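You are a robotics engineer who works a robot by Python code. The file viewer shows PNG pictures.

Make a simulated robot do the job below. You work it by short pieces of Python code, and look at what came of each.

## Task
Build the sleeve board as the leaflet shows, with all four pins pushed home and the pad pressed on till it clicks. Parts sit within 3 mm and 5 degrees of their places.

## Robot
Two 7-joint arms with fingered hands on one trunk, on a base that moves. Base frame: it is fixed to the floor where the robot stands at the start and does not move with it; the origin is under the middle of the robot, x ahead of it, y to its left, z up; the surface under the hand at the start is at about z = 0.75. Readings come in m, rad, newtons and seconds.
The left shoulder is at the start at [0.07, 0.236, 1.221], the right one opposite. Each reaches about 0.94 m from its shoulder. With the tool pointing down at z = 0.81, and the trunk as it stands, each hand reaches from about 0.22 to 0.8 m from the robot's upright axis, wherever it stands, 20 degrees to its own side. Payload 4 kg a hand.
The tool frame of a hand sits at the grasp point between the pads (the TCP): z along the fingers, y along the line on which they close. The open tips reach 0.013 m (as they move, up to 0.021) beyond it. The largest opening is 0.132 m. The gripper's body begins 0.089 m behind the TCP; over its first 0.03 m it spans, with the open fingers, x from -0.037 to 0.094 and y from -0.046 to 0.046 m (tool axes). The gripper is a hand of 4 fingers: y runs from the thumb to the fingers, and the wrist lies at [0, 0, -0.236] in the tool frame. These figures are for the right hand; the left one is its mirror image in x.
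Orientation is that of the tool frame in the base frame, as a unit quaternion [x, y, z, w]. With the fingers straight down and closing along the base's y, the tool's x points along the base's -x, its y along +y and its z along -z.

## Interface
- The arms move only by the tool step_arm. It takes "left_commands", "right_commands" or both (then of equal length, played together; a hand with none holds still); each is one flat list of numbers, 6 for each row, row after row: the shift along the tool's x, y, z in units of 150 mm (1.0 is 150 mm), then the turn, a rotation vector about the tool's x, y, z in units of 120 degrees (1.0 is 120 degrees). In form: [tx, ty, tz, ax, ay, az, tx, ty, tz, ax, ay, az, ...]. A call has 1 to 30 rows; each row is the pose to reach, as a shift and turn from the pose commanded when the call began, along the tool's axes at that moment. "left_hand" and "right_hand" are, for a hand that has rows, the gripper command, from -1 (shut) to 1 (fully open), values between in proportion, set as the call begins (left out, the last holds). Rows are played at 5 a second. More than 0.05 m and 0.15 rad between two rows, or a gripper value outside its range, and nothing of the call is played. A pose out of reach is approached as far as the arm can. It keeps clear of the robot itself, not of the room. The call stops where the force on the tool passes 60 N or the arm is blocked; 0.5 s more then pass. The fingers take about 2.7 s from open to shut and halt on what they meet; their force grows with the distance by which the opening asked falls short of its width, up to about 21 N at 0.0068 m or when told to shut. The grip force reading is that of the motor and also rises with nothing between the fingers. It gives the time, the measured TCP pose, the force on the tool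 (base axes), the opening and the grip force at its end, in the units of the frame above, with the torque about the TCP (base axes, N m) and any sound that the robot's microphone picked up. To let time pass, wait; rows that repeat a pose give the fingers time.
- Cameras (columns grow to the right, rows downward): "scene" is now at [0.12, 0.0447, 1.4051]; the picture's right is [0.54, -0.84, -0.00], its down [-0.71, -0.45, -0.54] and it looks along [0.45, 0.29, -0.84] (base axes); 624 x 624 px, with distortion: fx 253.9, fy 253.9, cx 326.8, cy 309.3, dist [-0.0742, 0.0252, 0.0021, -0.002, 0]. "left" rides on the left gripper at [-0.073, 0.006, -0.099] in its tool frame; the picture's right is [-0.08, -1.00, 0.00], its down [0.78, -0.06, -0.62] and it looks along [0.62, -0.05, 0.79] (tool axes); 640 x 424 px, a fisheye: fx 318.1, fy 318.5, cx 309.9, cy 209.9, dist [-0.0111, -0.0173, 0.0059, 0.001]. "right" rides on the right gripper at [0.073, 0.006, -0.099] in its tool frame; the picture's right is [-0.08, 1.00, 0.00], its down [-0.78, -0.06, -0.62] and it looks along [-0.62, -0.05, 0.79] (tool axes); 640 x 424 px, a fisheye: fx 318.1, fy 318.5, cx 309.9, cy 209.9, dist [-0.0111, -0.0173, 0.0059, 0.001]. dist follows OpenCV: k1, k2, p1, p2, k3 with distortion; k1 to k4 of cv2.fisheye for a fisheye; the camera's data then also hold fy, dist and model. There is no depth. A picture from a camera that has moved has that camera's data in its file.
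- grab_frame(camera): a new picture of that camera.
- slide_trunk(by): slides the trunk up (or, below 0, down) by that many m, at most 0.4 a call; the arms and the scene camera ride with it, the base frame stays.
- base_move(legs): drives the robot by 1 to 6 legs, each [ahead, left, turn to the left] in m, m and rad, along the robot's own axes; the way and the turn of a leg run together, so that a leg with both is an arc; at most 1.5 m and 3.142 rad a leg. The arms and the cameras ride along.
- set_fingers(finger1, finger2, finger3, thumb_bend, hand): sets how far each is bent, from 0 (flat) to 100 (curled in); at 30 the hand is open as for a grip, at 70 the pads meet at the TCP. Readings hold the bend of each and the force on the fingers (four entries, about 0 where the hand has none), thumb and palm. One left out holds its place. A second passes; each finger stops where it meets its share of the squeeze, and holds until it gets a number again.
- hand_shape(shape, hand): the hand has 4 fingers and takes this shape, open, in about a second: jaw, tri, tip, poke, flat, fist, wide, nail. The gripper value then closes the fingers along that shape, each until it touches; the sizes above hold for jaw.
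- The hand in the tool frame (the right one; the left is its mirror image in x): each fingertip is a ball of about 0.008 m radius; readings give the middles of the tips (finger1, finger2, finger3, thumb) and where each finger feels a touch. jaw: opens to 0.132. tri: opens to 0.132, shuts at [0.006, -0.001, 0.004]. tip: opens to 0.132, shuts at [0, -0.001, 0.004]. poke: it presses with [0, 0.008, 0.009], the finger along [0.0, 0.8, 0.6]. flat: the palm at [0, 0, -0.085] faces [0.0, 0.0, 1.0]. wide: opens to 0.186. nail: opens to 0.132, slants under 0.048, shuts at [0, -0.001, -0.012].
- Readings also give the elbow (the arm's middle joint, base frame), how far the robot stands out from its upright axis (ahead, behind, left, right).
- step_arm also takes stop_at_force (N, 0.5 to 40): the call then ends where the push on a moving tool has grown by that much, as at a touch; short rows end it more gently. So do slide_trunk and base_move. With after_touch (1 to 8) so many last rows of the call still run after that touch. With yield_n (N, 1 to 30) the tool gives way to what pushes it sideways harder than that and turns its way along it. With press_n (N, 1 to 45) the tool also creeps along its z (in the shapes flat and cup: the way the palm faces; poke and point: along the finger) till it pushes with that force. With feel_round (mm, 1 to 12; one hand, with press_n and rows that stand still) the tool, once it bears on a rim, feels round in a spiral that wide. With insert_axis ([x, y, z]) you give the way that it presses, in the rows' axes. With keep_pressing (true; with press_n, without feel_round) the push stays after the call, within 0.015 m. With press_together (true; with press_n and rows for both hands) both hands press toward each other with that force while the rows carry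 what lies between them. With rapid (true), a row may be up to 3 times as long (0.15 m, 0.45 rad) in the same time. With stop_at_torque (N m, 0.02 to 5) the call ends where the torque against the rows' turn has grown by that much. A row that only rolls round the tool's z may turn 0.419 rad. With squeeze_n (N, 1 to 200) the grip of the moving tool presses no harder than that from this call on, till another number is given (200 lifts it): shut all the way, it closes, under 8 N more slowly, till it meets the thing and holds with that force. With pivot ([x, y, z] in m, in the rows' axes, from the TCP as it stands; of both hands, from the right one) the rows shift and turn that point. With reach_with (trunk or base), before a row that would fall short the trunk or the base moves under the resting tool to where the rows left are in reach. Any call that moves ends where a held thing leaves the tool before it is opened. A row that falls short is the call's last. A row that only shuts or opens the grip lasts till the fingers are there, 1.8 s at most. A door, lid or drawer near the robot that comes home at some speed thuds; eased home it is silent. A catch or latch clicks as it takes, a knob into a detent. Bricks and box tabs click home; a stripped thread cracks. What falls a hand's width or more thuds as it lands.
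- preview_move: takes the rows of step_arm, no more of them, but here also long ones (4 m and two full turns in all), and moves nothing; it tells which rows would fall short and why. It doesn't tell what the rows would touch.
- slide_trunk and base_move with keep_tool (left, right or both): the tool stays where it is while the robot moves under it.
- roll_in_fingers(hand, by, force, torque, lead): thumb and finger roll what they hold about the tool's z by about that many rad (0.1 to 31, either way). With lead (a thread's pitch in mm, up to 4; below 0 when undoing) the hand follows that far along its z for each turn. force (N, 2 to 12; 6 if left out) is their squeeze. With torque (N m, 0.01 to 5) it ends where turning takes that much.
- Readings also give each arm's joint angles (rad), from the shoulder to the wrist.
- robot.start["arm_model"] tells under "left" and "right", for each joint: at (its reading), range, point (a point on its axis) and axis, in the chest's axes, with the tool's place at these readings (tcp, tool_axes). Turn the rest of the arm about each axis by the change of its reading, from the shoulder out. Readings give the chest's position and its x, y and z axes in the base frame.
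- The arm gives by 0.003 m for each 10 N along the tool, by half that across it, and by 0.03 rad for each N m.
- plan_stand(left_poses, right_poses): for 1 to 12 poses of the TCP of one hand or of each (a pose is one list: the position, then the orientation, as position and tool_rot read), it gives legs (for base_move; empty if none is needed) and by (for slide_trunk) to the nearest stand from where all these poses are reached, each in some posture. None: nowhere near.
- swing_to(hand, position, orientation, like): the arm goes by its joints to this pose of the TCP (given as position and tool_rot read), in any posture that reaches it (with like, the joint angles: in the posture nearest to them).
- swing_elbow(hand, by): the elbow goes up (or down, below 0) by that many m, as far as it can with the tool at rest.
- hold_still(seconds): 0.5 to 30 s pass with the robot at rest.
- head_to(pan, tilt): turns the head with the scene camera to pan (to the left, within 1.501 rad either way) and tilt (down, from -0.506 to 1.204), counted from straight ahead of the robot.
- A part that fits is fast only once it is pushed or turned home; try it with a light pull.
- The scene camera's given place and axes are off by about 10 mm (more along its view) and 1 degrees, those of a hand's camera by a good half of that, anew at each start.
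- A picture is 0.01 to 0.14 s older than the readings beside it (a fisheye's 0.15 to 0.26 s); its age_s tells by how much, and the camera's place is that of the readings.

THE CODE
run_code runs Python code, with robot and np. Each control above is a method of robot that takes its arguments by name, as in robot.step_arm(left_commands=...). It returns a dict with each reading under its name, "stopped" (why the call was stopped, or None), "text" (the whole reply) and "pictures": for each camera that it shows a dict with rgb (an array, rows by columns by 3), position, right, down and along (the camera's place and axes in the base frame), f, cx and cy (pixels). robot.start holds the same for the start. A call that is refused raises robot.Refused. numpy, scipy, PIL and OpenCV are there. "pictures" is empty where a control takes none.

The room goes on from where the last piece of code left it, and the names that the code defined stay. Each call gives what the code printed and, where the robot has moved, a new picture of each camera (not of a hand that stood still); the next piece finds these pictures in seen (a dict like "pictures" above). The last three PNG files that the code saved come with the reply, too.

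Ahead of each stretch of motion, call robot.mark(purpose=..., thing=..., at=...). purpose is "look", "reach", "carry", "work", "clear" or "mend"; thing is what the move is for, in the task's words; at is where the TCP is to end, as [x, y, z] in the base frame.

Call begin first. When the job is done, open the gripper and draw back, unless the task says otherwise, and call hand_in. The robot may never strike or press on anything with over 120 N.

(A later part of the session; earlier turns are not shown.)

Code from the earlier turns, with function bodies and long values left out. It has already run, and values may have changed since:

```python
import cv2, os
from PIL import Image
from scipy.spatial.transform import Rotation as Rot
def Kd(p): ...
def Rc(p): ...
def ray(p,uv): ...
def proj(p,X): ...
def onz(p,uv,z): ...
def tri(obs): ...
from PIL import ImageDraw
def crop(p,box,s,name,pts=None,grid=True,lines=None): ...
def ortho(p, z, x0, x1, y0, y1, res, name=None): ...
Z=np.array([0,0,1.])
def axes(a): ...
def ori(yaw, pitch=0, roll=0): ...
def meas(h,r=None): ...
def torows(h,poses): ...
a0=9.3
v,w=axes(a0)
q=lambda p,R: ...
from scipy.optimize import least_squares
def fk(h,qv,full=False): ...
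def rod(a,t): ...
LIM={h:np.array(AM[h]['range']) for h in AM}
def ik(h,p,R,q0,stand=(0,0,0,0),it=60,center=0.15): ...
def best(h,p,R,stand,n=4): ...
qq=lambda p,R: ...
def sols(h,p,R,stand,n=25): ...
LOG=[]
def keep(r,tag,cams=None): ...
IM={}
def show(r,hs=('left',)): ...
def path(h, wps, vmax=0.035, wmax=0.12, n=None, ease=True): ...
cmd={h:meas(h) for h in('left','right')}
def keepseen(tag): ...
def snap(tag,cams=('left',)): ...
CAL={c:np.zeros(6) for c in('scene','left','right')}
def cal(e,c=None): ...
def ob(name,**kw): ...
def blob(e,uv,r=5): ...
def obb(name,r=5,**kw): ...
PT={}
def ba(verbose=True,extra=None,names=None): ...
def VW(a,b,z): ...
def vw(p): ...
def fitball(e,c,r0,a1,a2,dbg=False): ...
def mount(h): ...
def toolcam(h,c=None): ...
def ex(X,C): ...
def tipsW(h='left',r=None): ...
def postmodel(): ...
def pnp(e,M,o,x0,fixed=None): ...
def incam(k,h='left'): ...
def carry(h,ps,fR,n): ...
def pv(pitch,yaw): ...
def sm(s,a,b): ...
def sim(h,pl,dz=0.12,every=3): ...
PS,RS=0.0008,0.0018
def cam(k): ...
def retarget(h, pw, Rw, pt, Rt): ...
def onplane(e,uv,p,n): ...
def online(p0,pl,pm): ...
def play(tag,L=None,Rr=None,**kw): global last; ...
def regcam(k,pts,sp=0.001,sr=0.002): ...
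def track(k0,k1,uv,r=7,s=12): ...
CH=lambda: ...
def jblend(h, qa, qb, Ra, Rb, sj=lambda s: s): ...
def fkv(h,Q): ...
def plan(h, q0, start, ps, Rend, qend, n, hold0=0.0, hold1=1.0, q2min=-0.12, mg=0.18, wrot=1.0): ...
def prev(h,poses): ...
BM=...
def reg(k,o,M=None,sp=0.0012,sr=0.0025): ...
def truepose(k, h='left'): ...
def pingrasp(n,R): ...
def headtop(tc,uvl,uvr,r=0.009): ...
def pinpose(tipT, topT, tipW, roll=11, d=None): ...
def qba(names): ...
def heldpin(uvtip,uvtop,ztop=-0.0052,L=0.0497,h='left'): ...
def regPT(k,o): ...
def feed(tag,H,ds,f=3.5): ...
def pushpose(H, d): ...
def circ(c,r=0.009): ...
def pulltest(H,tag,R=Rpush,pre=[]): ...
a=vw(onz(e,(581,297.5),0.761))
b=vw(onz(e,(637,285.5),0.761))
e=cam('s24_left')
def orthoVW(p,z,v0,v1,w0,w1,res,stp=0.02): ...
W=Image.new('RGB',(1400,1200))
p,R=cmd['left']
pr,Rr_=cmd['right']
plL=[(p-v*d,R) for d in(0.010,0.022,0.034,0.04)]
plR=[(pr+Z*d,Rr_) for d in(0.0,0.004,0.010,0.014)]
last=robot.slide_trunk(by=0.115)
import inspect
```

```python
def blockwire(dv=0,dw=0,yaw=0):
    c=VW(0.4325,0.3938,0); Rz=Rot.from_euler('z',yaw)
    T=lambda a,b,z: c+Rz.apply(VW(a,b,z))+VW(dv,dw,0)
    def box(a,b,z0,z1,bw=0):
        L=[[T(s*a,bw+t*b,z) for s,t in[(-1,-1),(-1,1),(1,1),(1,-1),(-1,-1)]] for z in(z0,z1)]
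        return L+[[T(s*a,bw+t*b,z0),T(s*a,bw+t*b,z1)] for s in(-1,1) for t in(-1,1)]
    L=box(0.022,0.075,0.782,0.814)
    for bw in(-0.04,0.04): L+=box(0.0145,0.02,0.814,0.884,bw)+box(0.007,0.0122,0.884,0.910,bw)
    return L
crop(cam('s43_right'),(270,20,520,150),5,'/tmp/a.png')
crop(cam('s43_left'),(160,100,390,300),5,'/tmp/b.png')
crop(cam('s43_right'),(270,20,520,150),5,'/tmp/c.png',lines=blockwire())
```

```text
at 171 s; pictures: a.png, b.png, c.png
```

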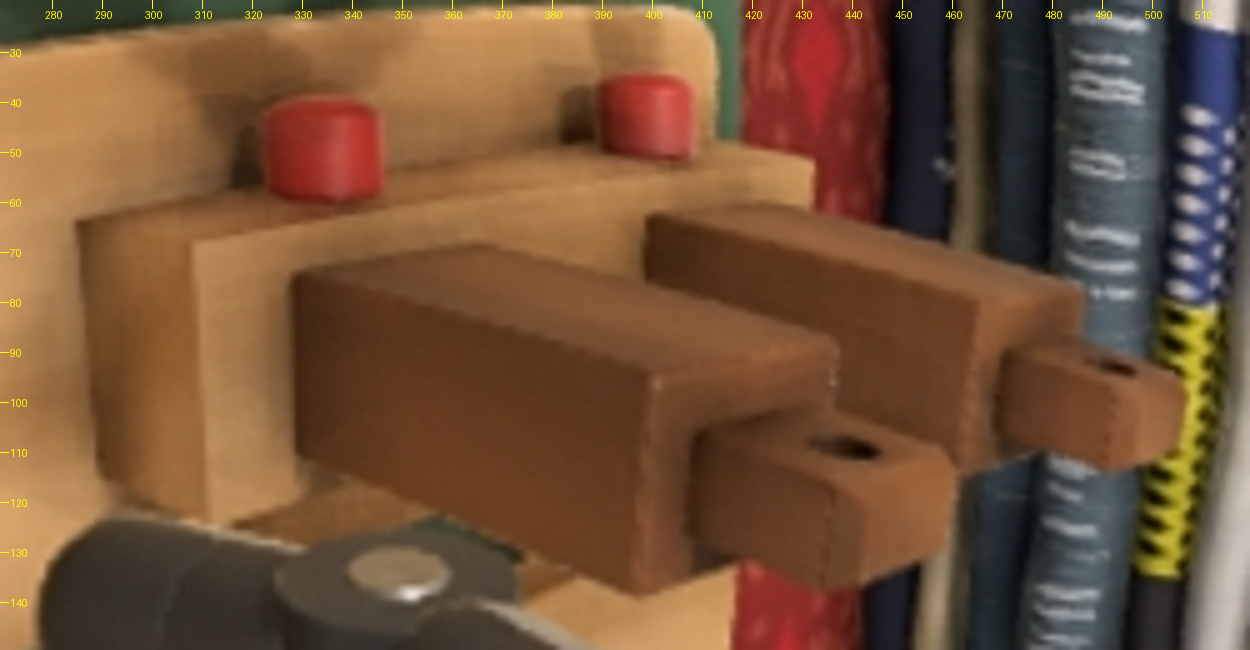

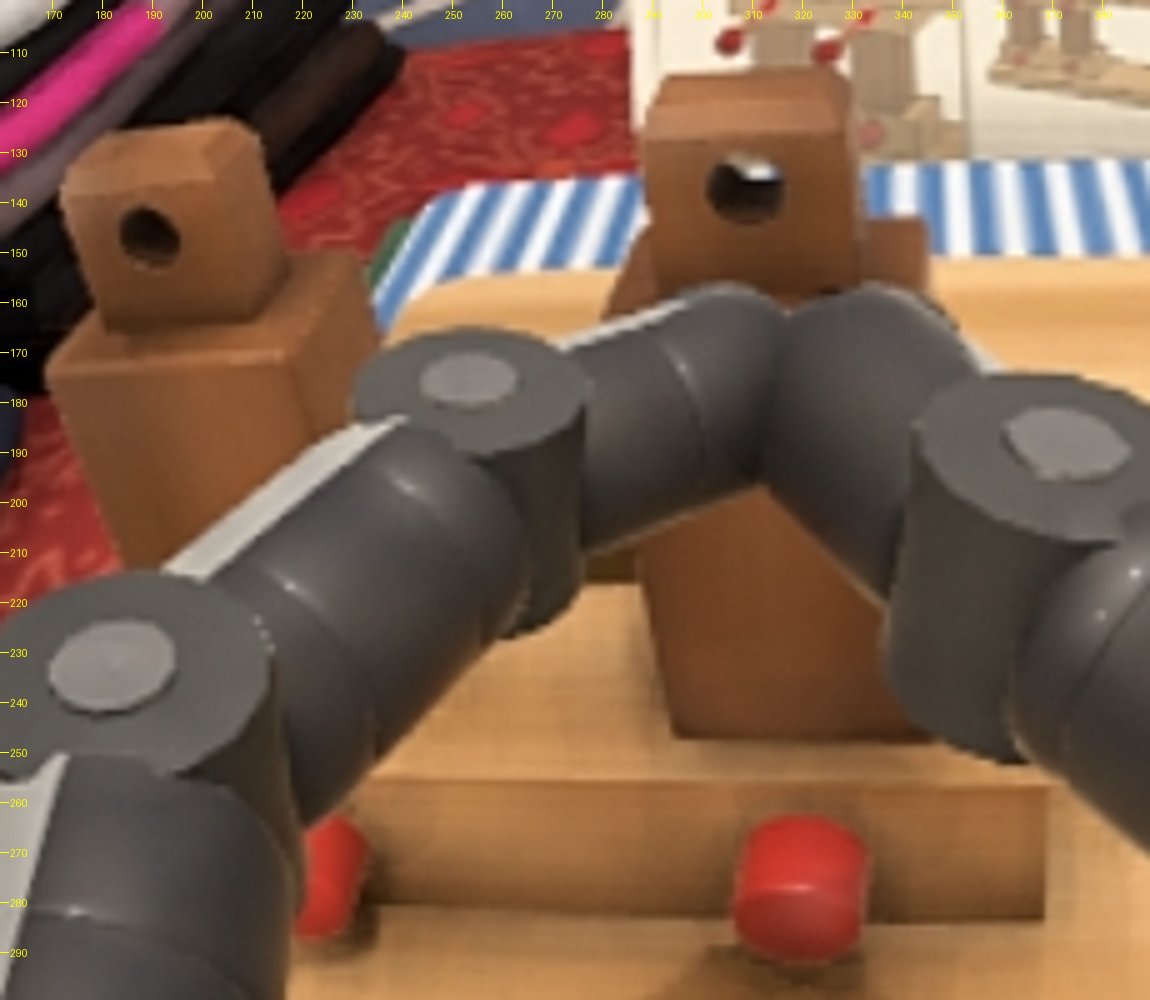

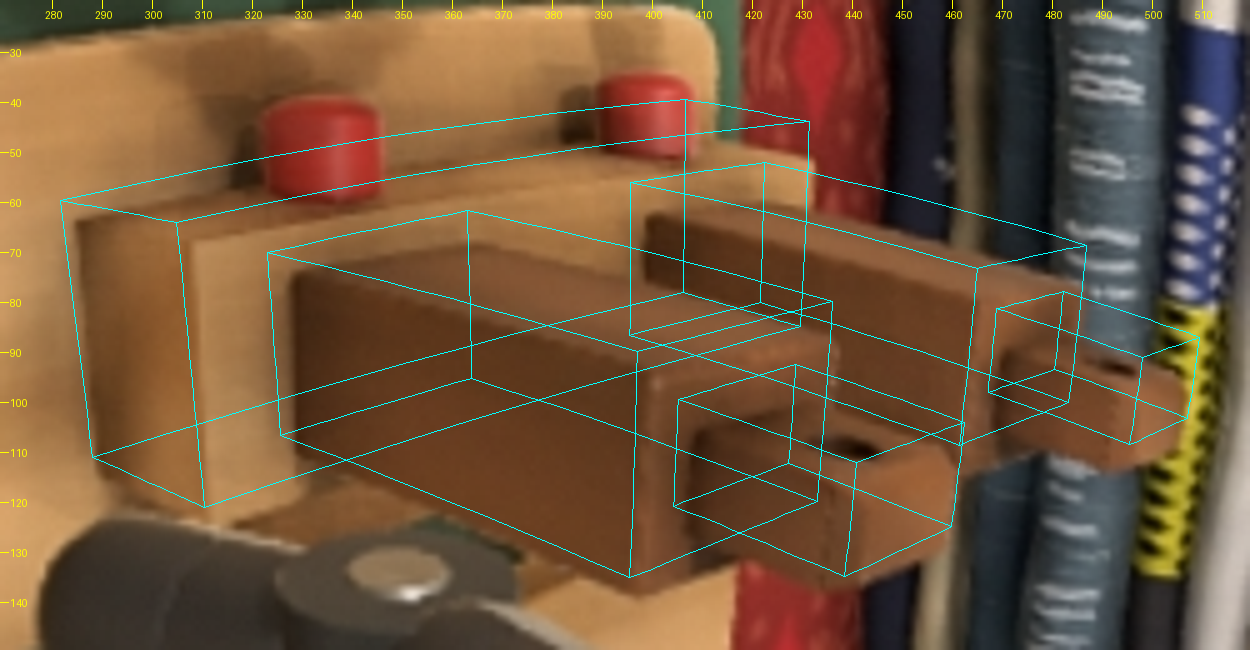

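```python
BMOD={'bFR':(-0.022,-0.075,0.814),'bFRb':(-0.022,-0.075,0.782),'bBRb':(0.022,-0.075,0.782),'bBR':(0.022,-0.075,0.814),'bFL':(-0.022,0.075,0.814),'bFLb':(-0.022,0.075,0.782),
 'pR_FR':(-0.0145,-0.06,0.814),'pR_BR':(0.0145,-0.06,0.814),'pR_FL':(-0.0145,-0.02,0.814),'pL_FR':(-0.0145,0.02,0.814)}
def bT(x,m): return VW(0.4325+x[0],0.3938+x[1],0)+Rot.from_euler('z',x[2]).apply(VW(*m))
def fitbase(obs,free=(),x0=(0,0,0),sp=0.001,sr=0.002):
    ks=list(obs)
    def f(x,det=False):
        out=[];dd={}
        for j,k in enumerate(ks):
            d=x[3+6*j:9+6*j]; e=cal(IM[k],CAL[IM[k]['cam']]+d); out+= [d[:3]/sp,d[3:]/sr]
            for n,uv in obs[k].items():
                X=x[3+6*len(ks)+3*free.index(n):][:3] if n in free else bT(x,BMOD[n])
                r=proj(e,X)-uv; out.append(r/0.5); dd[k,n]=np.round(r,1)
        return dd if det else np.concatenate(out)
    F0=[tri([(cal(IM[k]),obs[k][n]) for k in ks if n in obs[k]])[0] for n in free]
    s=least_squares(f,np.r_[x0,np.zeros(6*len(ks)),np.ravel(F0)],x_scale=0.001)
    sd=np.sqrt(np.diag(np.linalg.inv(s.jac.T@s.jac)))
    print('base dv,dw mm',np.round(s.x[:2]*1000,1),'yaw',round(np.degrees(s.x[2]),2),'+-',np.round(sd[:2]*1000,1),round(np.degrees(sd[2]),2))
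    for j,k in enumerate(ks): IM[k]['D']=s.x[3+6*j:9+6*j]; print(k,np.round(IM[k]['D']*1000,1))
    out={}
    for i,n in enumerate(free):
        X=s.x[3+6*len(ks)+3*i:][:3]; out[n]=X; print(n,np.round(vw(X),4),'in base',np.round(vw(Rot.from_euler('z',-s.x[2]).apply(X-VW(0.4325+s.x[0],0.3938+s.x[1],0))),4),np.round(sd[3+6*len(ks)+3*i:][:3]*1000,1))
    print({k:tuple(r) for k,r in f(s.x,True).items() if np.abs(r).max()>0.8})
    return s.x[:3],out
obs={'s43_right':dict(bFR=(307.8,67.6),bFRb=(284.6,63.6),bBRb=(289.2,114.6),bFL=(431.8,51.6),pR_FR=(328,74),pR_BR=(328.8,110.8),pR_FL=(365,67.8),pL_FR=(398.4,62.4),tR=(438.2,108.8),tL=(493,92.8)),
 's43_left':dict(bFR=(369.2,256.5),bFRb=(368.2,283.2),pR_FL=(294,247),tL=(189.4,146.6),tR=(308.5,137.3)),
 's41_left':dict(bFR=(369.5,94),bFRb=(370.2,150),bFLb=(138.3,164.3),bBR=(365.8,72.5))}
XB,TH=fitbase(obs,('tL','tR'))
```

```text
base dv,dw mm [5.9 1.3] yaw -2.05 +- [0.7 0.6] 0.17
s43_right [-0.7 -0.2  0.4  0.2 -0.1  1.6]
s43_left [ 0.7  0.9 -0.8 -1.4  0.6 -0.5]
s41_left [-1.   0.1  1.5 -0.9  1.2 -3.1]
tL [0.4326 0.4358 0.8991] in base [-0.0072  0.0405  0.8991] [0.9 1.1 0.5]
tR [0.4303 0.3555 0.8983] in base [-0.0066 -0.0398  0.8983] [0.8 0.8 0.5]
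{('s43_right', 'bFR'): (np.float64(0.9), np.float64(0.2)), ('s43_right', 'bFL'): (np.float64(1.1), np.float64(0.2)), ('s43_right', 'pR_FR'): (np.float64(-1.8), np.float64(0.4)), ('s43_right', 'pR_BR'): (np.float64(-1.1), np.float64(0.1)), ('s43_left', 'bFR'): (np.float64(-0.1), np.float64(-0.9)), ('s43_left', 'pR_FL'): (np.float64(0.1), np.float64(0.9))}
at 171 s; pictures: none, as the robot has not moved
```

```python
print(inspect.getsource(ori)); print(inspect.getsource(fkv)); print(LIM['left'].T, LIM['right'].T)
last=robot.grab_frame(camera='scene') if False else last
for h in('left','right'):
    print(h,np.round(vw(meas(h)[0]),4),np.round(vw(cmd[h][0]),4),last[h+'_joint angles'],last[h+'_finger_gap'],last[h+'_fingertips'])
print(type(LOG),len(LOG))
print(robot.start['left_fingertips'])
print([k for k in last])
```

```text
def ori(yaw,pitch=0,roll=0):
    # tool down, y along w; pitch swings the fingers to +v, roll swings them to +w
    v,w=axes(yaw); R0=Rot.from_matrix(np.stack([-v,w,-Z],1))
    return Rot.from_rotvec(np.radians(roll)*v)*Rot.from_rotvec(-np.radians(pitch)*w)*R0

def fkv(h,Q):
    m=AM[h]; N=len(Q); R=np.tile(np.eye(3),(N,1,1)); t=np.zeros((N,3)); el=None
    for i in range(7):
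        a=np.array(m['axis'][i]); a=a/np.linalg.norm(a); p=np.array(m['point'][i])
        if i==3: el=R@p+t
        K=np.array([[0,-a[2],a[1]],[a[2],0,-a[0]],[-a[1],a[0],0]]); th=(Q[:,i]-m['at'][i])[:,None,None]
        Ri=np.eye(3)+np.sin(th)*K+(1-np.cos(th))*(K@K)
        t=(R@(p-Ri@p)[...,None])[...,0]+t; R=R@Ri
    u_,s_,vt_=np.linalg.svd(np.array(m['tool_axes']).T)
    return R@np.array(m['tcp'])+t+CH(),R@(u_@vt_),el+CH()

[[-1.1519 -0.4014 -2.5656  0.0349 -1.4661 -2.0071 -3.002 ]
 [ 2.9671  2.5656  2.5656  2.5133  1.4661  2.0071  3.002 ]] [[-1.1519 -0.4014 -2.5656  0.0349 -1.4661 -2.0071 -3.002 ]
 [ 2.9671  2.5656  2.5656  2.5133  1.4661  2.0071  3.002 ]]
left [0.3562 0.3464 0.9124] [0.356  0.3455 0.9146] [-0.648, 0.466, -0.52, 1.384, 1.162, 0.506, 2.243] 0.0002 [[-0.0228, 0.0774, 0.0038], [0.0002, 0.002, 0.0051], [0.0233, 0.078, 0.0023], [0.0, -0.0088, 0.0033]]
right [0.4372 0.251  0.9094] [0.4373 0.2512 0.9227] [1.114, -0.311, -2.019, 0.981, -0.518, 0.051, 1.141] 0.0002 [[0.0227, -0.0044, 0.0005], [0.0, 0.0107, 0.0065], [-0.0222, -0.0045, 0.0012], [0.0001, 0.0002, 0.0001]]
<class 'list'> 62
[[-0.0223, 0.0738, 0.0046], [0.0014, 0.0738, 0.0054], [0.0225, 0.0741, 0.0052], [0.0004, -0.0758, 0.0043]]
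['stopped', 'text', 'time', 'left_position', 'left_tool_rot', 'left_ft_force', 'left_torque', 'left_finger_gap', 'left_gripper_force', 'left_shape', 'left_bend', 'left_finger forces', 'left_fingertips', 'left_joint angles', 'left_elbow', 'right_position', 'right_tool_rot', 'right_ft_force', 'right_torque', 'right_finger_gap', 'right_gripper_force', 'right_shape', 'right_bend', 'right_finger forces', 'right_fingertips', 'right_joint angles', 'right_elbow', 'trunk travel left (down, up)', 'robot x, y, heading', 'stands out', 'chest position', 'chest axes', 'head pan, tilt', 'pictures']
at 171 s; pictures: none, as the robot has not moved
```

```python
cmd['right']=(meas('right')[0],cmd['right'][1]); cmd['left']=(meas('left')[0],cmd['left'][1])
dz=last['chest position'][2]-1.221; print(dz, CH())
def posecam(h,p,R):
    t=toolcam(h); e=dict(t); e['position']=p+R.apply(t['position'])
    for k in('right','down','along'): e[k]=R.apply(t[k])
    return e
qr=last['right_joint angles']
for (a,b,z,yaw,pi,ro) in [(0.30,0.20,0.885,6,0,90),(0.32,0.25,0.885,0,0,90),(0.32,0.27,0.88,-5,0,90),(0.33,0.27,0.88,-10,0,90),(0.33,0.27,0.86,-10,0,80),(0.33,0.27,0.86,-15,0,75),(0.33,0.29,0.85,-10,0,70)]:
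    p=VW(a,b,z);R=ori(a0+yaw,pi,ro); q,e,m,el=ik('right',p,R,qr,(0,0,0,dz)); c=posecam('right',p,R)
    print((a,b,z,yaw,pi,ro),np.round(q,2),round(e,4),round(m,2),'el',np.round(vw(el),2),'cam',np.round(vw(c['position']),3),np.round(proj(c,TH['tR'])),np.round(proj(c,TH['tL'])))
    prev('right',path('right',[(VW(0.37,0.24,0.92),ori(a0+yaw/2,0,(35+ro)/2)),(p,R)]))
```

```text
0.2358 [0.007  0.004  1.4538]
(0.3, 0.2, 0.885, 6, 0, 90) [ 0.54  0.02 -1.89  0.83  0.14  0.9   0.61] 0.0 0.42 el [ 0.21 -0.25  1.15] cam [0.237 0.089 0.893] [333. 230.] [330. 194.]
every row is in reach
(0.32, 0.25, 0.885, 0, 0, 90) [ 0.47 -0.11 -1.82  0.68  0.15  0.85  0.6 ] 0.0 0.29 el [ 0.19 -0.2   1.15] cam [0.246 0.146 0.893] [334. 227.] [330. 179.]
every row is in reach
(0.32, 0.27, 0.88, -5, 0, 90) [ 0.4  -0.16 -1.76  0.63  0.18  0.81  0.56] 0.0 0.24 el [ 0.17 -0.18  1.14] cam [0.237 0.173 0.888] [340. 228.] [335. 173.]
right hand would fall short: row 11 (row 11: the arm would meet the robot's body; short by 0.009 m and 0.052 rad; the last pose is in reach with the trunk moved by -0.05 m; with reach_with the robot looks for a place from which the rows are in reach)
(0.33, 0.27, 0.88, -10, 0, 90) [ 0.37 -0.15 -1.74  0.65  0.24  0.75  0.57] 0.0 0.25 el [ 0.17 -0.18  1.14] cam [0.239 0.181 0.888] [339. 205.] [334. 148.]
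right hand would fall short: row 11 (row 11: the arm would meet the robot's body; short by 0.009 m and 0.052 rad; the last pose is in reach with the trunk moved by -0.05 m; with reach_with the robot looks for a place from which the rows are in reach)
(0.33, 0.27, 0.86, -10, 0, 80) [ 0.44 -0.09 -1.83  0.82  0.21  0.49  0.61] 0.0 0.31 el [ 0.18 -0.2   1.14] cam [0.239 0.183 0.886] [385. 209.] [385. 150.]
every row is in reach
(0.33, 0.27, 0.86, -15, 0, 75) [ 0.45 -0.04 -1.84  0.97  0.24  0.26  0.61] 0.0 0.36 el [ 0.18 -0.22  1.14] cam [0.233 0.194 0.894] [398. 198.] [402. 135.]
every row is in reach
(0.33, 0.29, 0.85, -10, 0, 70) [ 0.49 -0.11 -1.83  0.91  0.09  0.24  0.6 ] 0.0 0.29 el [ 0.2  -0.2   1.15] cam [0.24  0.209 0.893] [416. 239.] [426. 171.]
every row is in reach
at 173 s; pictures: scene
```

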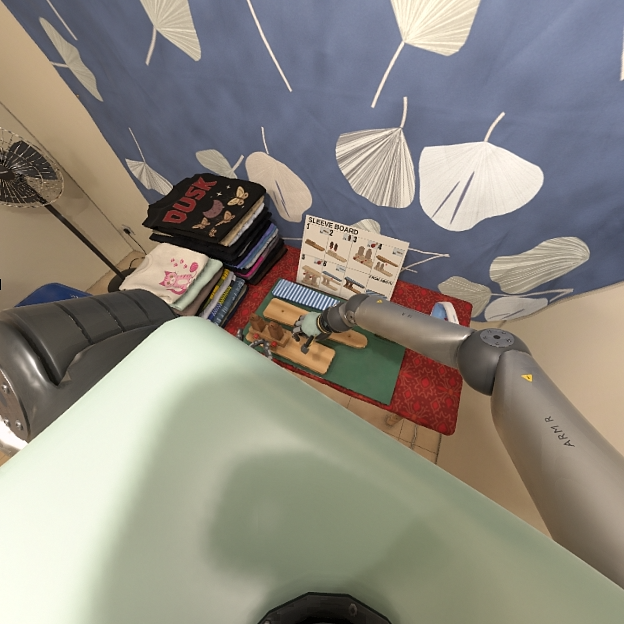

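```python
def handpts(h,p,R,op=1.0):
    sx=1 if h=='right' else -1; y=0.008+0.066*op
    P_=[([x,y,0.005],0.011) for x in(-0.023,0,0.023)]+[([x,max(y,0.04),-0.04],0.014) for x in(-0.023,0,0.023)]+[([0,-y,0.004],0.011),([0,-max(y,0.04),-0.04],0.014),
        ([0,0,-0.11],0.055),([0,0,-0.17],0.05),([0,0,-0.236],0.05),([sx*0.075,0.006,-0.105],0.028)]
    return np.array([p+R.apply(a) for a,_ in P_]),np.array([r for _,r in P_])
def handgap(L,Rr,opL=1,opR=1):
    out=[]
    for (p,R),(p2,R2) in zip(L,Rr):
        a,ra=handpts('left',p,R,opL); b,rb=handpts('right',p2,R2,opR)
        out.append((np.linalg.norm(a[:,None]-b[None],axis=2)-ra[:,None]-rb[None]).min())
    return np.round(out,3)
RG2=ori(a0-90); pG=VW(0.5408,0.315,0.8045)
qe=ik('left',pG+0.05*Z,RG2,[0.15,0.07,0.38,1.28,-0.08,-1.44,-0.15],(0,0,0,dz)); print(qe)
plL=plan('left',last['left_joint angles'],cmd['left'],[(0,*vw(cmd['left'][0])),(0.25,0.365,0.36,0.97),(0.5,0.45,0.35,0.99),(0.75,0.535,0.32,0.955),(0.88,0.5408,0.315,0.895),(1,0.5408,0.315,0.85)],RG2,qe[0],24,hold1=0.87)
OBSR=(VW(0.31,0.24,0.865),ori(a0,0,90))
plR=path('right',[(VW(0.395,0.19,0.915),ori(a0,0,55)),(VW(0.32,0.185,0.885),ori(a0,0,82)),OBSR],n=24)
print(handgap(plL,plR)); prev('left',plL); prev('right',plR)
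for (p,R) in plL[::2]:
    a,ra=handpts('left',p,R,0.8); a=np.array([vw(x) for x in a]); m=(a[:,0]>0.40)&(a[:,0]<0.475)&(a[:,1]>0.32)
    print(np.round(vw(p),3),'lowest over posts',np.round((a[m,2]-ra[m]).min(),3) if m.any() else None)
```

```text
(array([ 0.1309,  0.0513,  0.3876,  1.4455, -0.0902, -1.5898, -0.1385]), np.float64(7.195067539997724e-16), np.float64(0.4173637122544118), array([0.1481, 0.2681, 1.1155]))
max step 0.024 0.135 miss 0.0002
0 [0.356 0.348 0.918] z [ 0.99  0.1  -0.03] y [-0.09  0.97  0.22] [-0.69  0.48 -0.5   1.46  1.12  0.46  2.16] [-0.04  0.4   1.19]
3 [0.359 0.357 0.951] z [ 0.97  0.16 -0.19] y [-0.07  0.91  0.42] [-0.87  0.55 -0.37  1.81  0.96  0.22  1.77] [-0.07  0.43  1.24]
6 [0.368 0.36  0.973] z [ 0.89  0.23 -0.39] y [0.06 0.8  0.6 ] [-0.98  0.52 -0.2   2.09  0.79 -0.12  1.36] [-0.1   0.42  1.26]
9 [0.414 0.355 0.987] z [ 0.79  0.26 -0.56] y [0.28 0.66 0.69] [-0.88  0.41 -0.04  2.23  0.57 -0.55  0.98] [-0.09  0.39  1.23]
12 [0.467 0.346 0.989] z [ 0.64  0.25 -0.73] y [0.55 0.51 0.66] [-0.6   0.25  0.1   2.23  0.34 -1.    0.62] [-0.04  0.34  1.16]
15 [0.52  0.327 0.97 ] z [ 0.44  0.18 -0.88] y [0.81 0.35 0.47] [-0.25  0.11  0.22  2.06  0.14 -1.38  0.27] [0.06 0.28 1.11]
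18 [0.539 0.317 0.929] z [ 0.16  0.06 -0.98] y [0.97 0.15 0.17] [ 0.02  0.04  0.34  1.78  0.01 -1.63 -0.03] [0.15 0.24 1.11]
21 [0.541 0.315 0.869] z [-0. -0. -1.] y [ 1. -0. -0.] [ 0.13  0.05  0.38  1.49 -0.05 -1.63 -0.18] [0.19 0.24 1.12]
23 [0.541 0.315 0.85 ] z [ 0.  0. -1.] y [1. 0. 0.] [ 0.13  0.05  0.38  1.43 -0.04 -1.58 -0.18] [0.19 0.24 1.12]
[0.052 0.043 0.034 0.031 0.035 0.042 0.049 0.046 0.042 0.043 0.048 0.052 0.057 0.066 0.079 0.095 0.109 0.122 0.132 0.139 0.141 0.137 0.135 0.134]
every row is in reach
right hand would fall short: row 24 (row 24: the arm would meet the robot's body; short by 0.009 m and 0.017 rad; the last pose is in reach with the trunk moved by -0.05 m; with reach_with the robot looks for a place from which the rows are in reach)
[0.356 0.348 0.918] lowest over posts None
[0.358 0.355 0.94 ] lowest over posts None
[0.361 0.359 0.96 ] lowest over posts None
[0.368 0.36  0.973] lowest over posts None
[0.395 0.357 0.983] lowest over posts 1.01
[0.433 0.353 0.989] lowest over posts 1.009
[0.467 0.346 0.989] lowest over posts 1.039
[0.504 0.334 0.978] lowest over posts None
[0.532 0.322 0.961] lowest over posts None
[0.539 0.317 0.929] lowest over posts None
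[0.541 0.315 0.886] lowest over posts None
[0.541 0.315 0.856] lowest over posts None
at 175 s; pictures: scene
```

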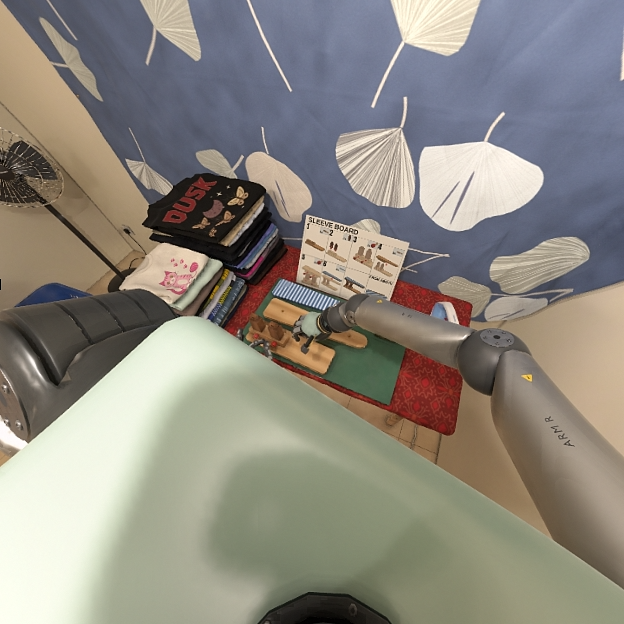

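```python
OBSR=(VW(0.315,0.225,0.87),ori(a0+1,0,87))
plR=path('right',[(VW(0.395,0.19,0.915),ori(a0,0,55)),(VW(0.33,0.19,0.888),ori(a0+1,0,80)),OBSR],n=24)
if prev('right',plR):
    robot.mark(purpose='reach',thing='top board',at=[float(x) for x in pG])
    last=robot.hand_shape(shape='jaw',hand='left'); print(last['left_fingertips'],last['left_finger forces'])
    r=play('s44',L=plL,Rr=plR,left_hand=0.62,right_hand=0.8)
    print(r['left_fingertips']); snap('s44',['left','right'])
    for c in['left','right']: Image.fromarray(IM['s44_'+c]['rgb']).resize((1280,848),Image.LANCZOS).save(f'/tmp/{c}.png')
```

```text
every row is in reach
[[-0.0232, 0.0741, 0.0048], [-0.0004, 0.0687, 0.0076], [0.023, 0.0742, 0.0046], [0.0001, -0.0684, 0.0058]] [0.0, 0.0, 0.1, 0.0, 0.0, 0.0]
t 184.2 stopped None sound None
left [0.4831 0.3975 0.851 ] err [ 0.3 -0.8  1. ] [ 0.16  0.01 -0.22] F [0.3, -0.3, -0.2] T [-0.02, 0.0, -0.02] gap 0.107 gf 0.0 
  q [0.215, 0.159, 0.473, 1.292, -1.087, -1.525, 0.75] ff [0.1, 0.1, 0.1, 0.0, 0.0, 0.0]
right [0.2748 0.2732 0.8712] err [0.3 0.3 1.2] [0.21 0.21 0.  ] F [-0.5, 0.2, 0.4] T [0.0, -0.01, -0.01] gap 0.1182 gf 0.0 
  q [0.51, -0.065, -1.925, 0.726, 0.253, 0.808, 0.702] ff [0.0, 0.0, 0.1, 0.1, 0.0, 0.0]
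[[-0.023, 0.061, 0.0047], [0.0004, 0.062, 0.005], [0.0223, 0.0605, 0.0054], [0.0003, -0.0629, 0.004]]
at 184 s; pictures: scene, right, left, left.png, right.png
```

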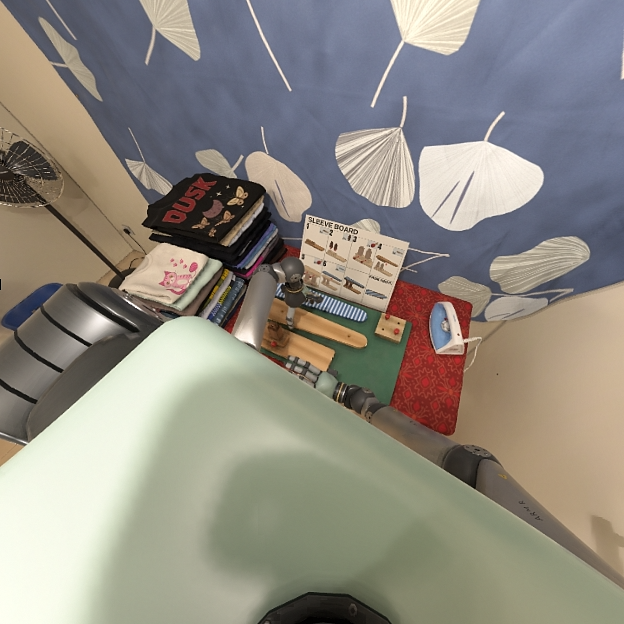

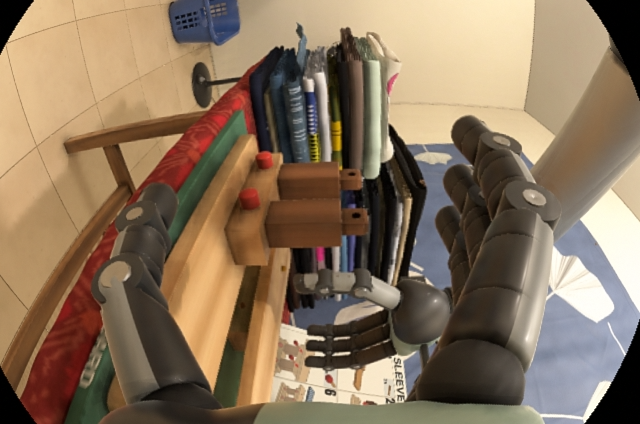

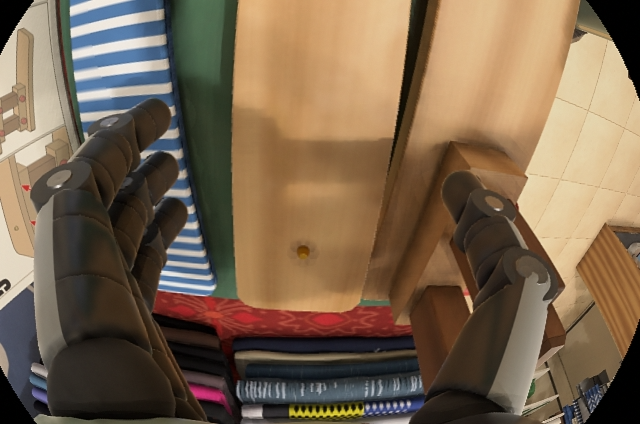

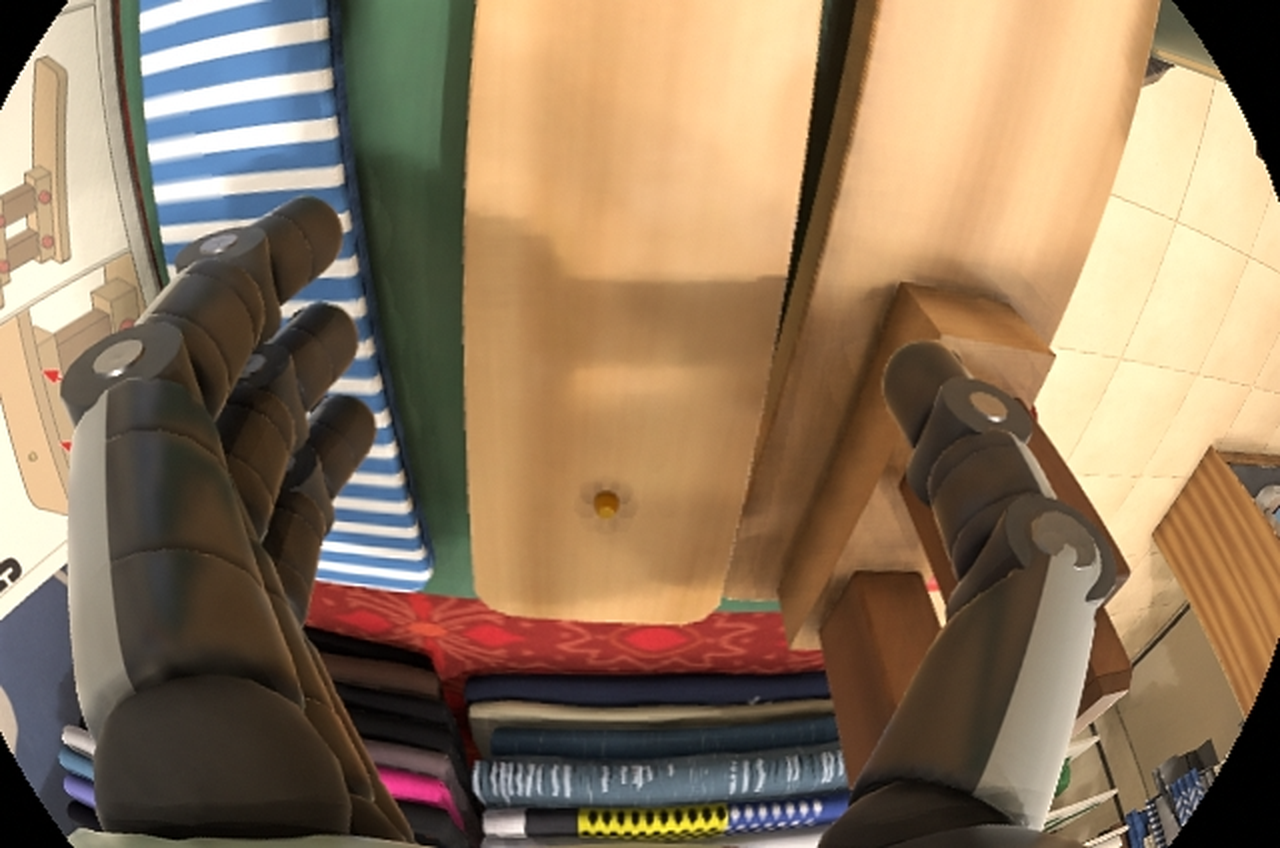

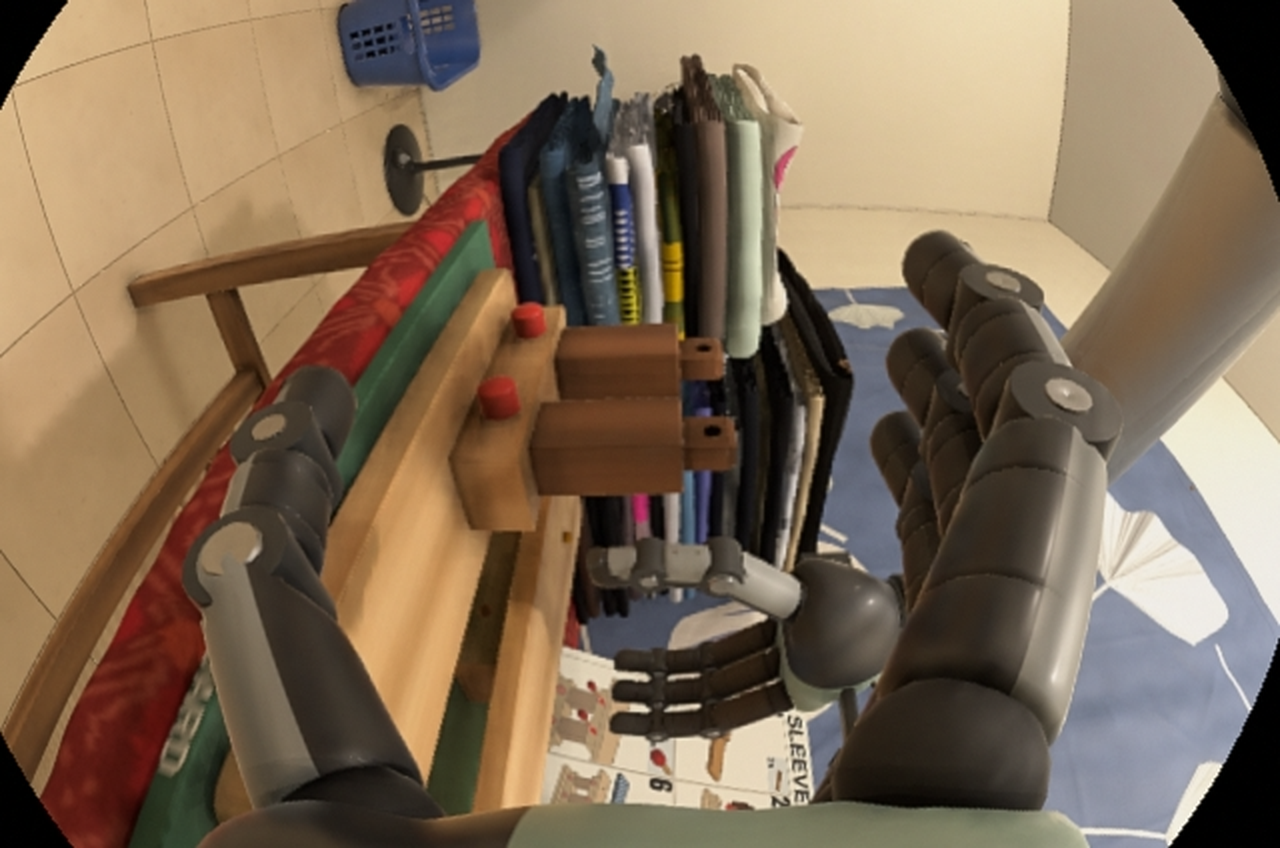

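```python
e=cam('s44_left')
orthoVW(e,0.807,0.47,0.62,0.20,0.48,0.00025).save('/tmp/a.png')
print('stud',vw(onz(e,(303,254),0.815)), 'pred px',proj(e,VW(0.5408,0.391,0.815)))
crop(cam('s44_right'),(215,140,385,370),5,'/tmp/b.png',lines=blockwire(*XB))
crop(e,(270,220,340,290),10,'/tmp/c.png',pts=[VW(0.5408,0.391,0.815),VW(0.5408,0.391,0.807)])
```

```text
stud [0.5421 0.388  0.815 ] pred px [304.8458 257.4554]
at 184 s; pictures: a.png, b.png, c.png
```

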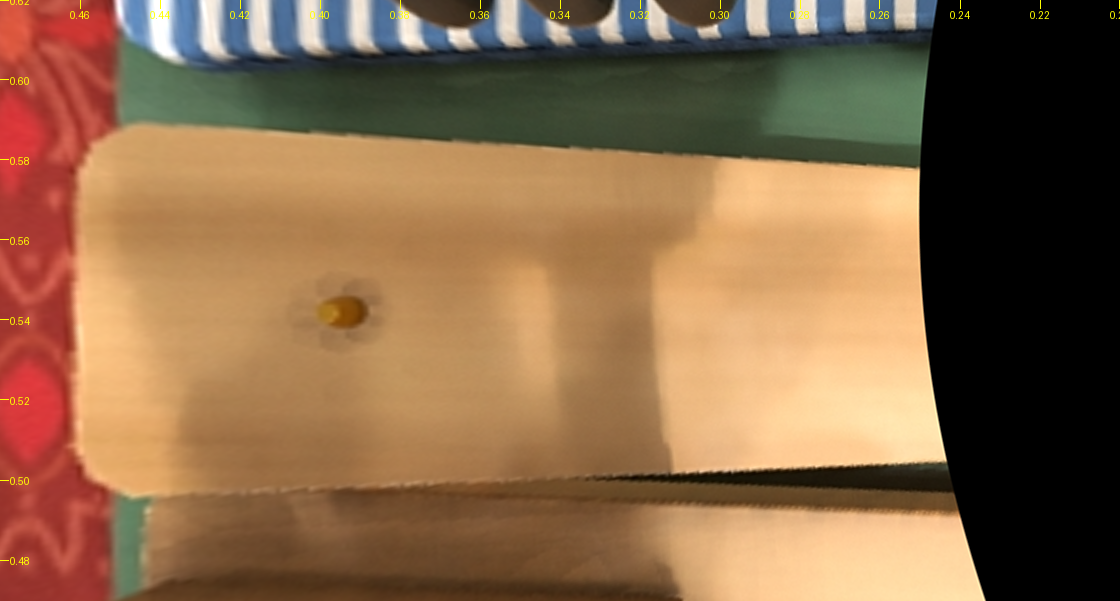

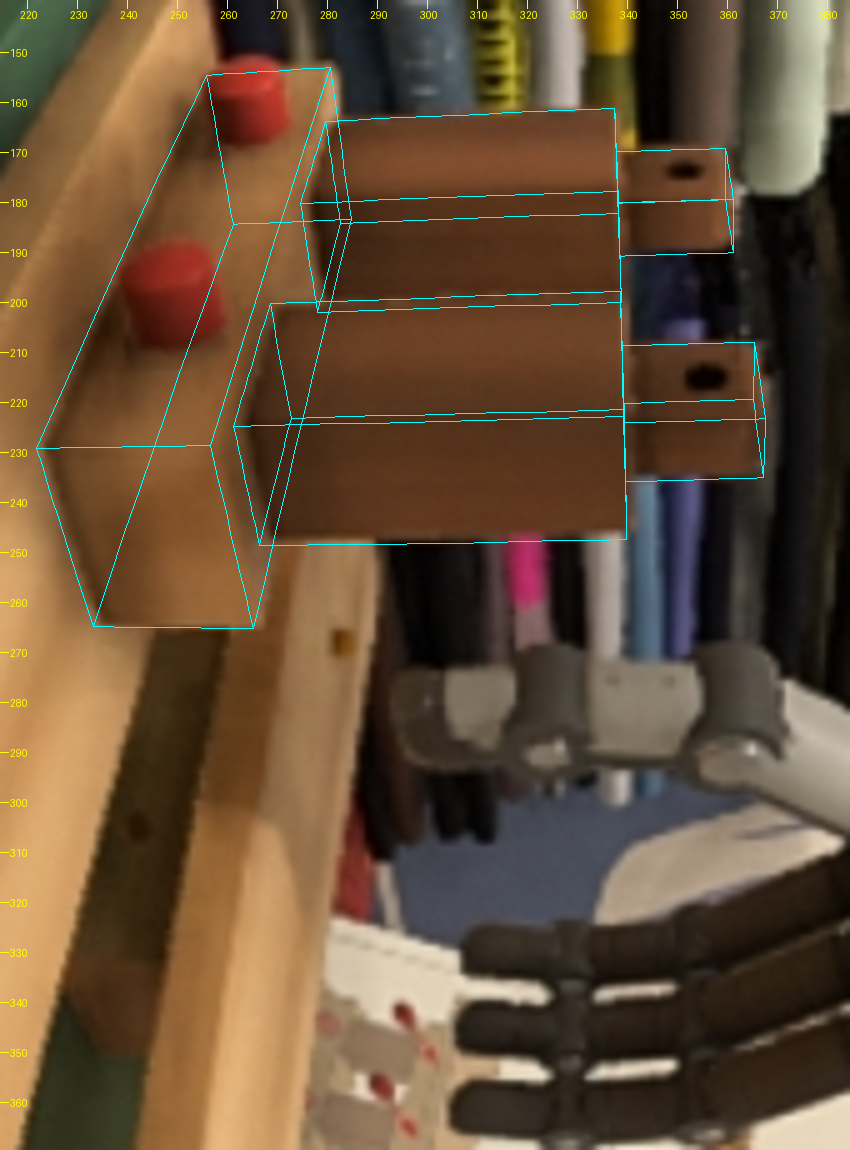

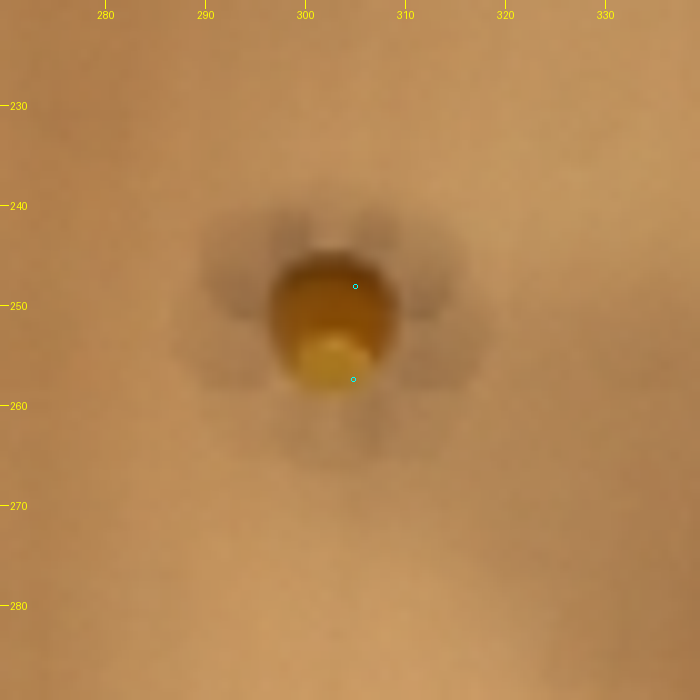

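```python
pG=VW(0.5412,0.315,0.8035)
robot.mark(purpose='reach',thing='top board',at=[float(x) for x in pG])
r=play('s45',L=path('left',[(pG,RG2)],n=5))
print(tipsW('left'))
if not r['stopped'] and np.linalg.norm(r['left_ft_force'])<3:
    r=play('s45',L=[(pG,RG2)]*2,left_hand=-1,squeeze_n=200)
    print(tipsW('left'),r['left_fingertips']); snap('s45',['left','right'])
    for c in['left','right']: Image.fromarray(IM['s45_'+c]['rgb']).resize((1280,848),Image.LANCZOS).save(f'/tmp/{c}.png')
```

```text
t 185.4 stopped None sound None
left [0.484  0.3967 0.805 ] err [ 0.8 -1.6  1.5] [ 0.07  0.09 -0.22] F [0.3, 0.2, -0.7] T [0.0, -0.01, -0.04] gap 0.107 gf 0.0 
  q [0.195, 0.267, 0.274, 1.152, -0.904, -1.321, 0.721] ff [0.0, 0.1, 0.0, 0.0, 0.1, 0.0]
[[0.6027 0.29   0.8002]
 [0.6037 0.3134 0.7999]
 [0.6023 0.3353 0.7996]
 [0.4788 0.3138 0.8011]]
t 187.7 stopped None sound None
left [0.4839 0.3966 0.8052] err [ 0.7 -1.7  1.7] [ 0.07  0.09 -0.06] F [1.2, -0.6, 0.2] T [-0.03, 0.01, 0.01] gap 0.0743 gf 20.9 
  q [0.192, 0.267, 0.274, 1.155, -0.904, -1.321, 0.723] ff [7.2, 7.2, 6.8, 0.0, 19.8, 0.1]
[[0.584  0.2895 0.8014]
 [0.585  0.3132 0.7996]
 [0.5883 0.3363 0.8002]
 [0.4936 0.3135 0.8016]] [[-0.0237, 0.0424, 0.0037], [0.0, 0.0434, 0.0055], [0.0232, 0.0467, 0.005], [0.0003, -0.048, 0.0037]]
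at 188 s; pictures: scene, left, left.png, right.png
```

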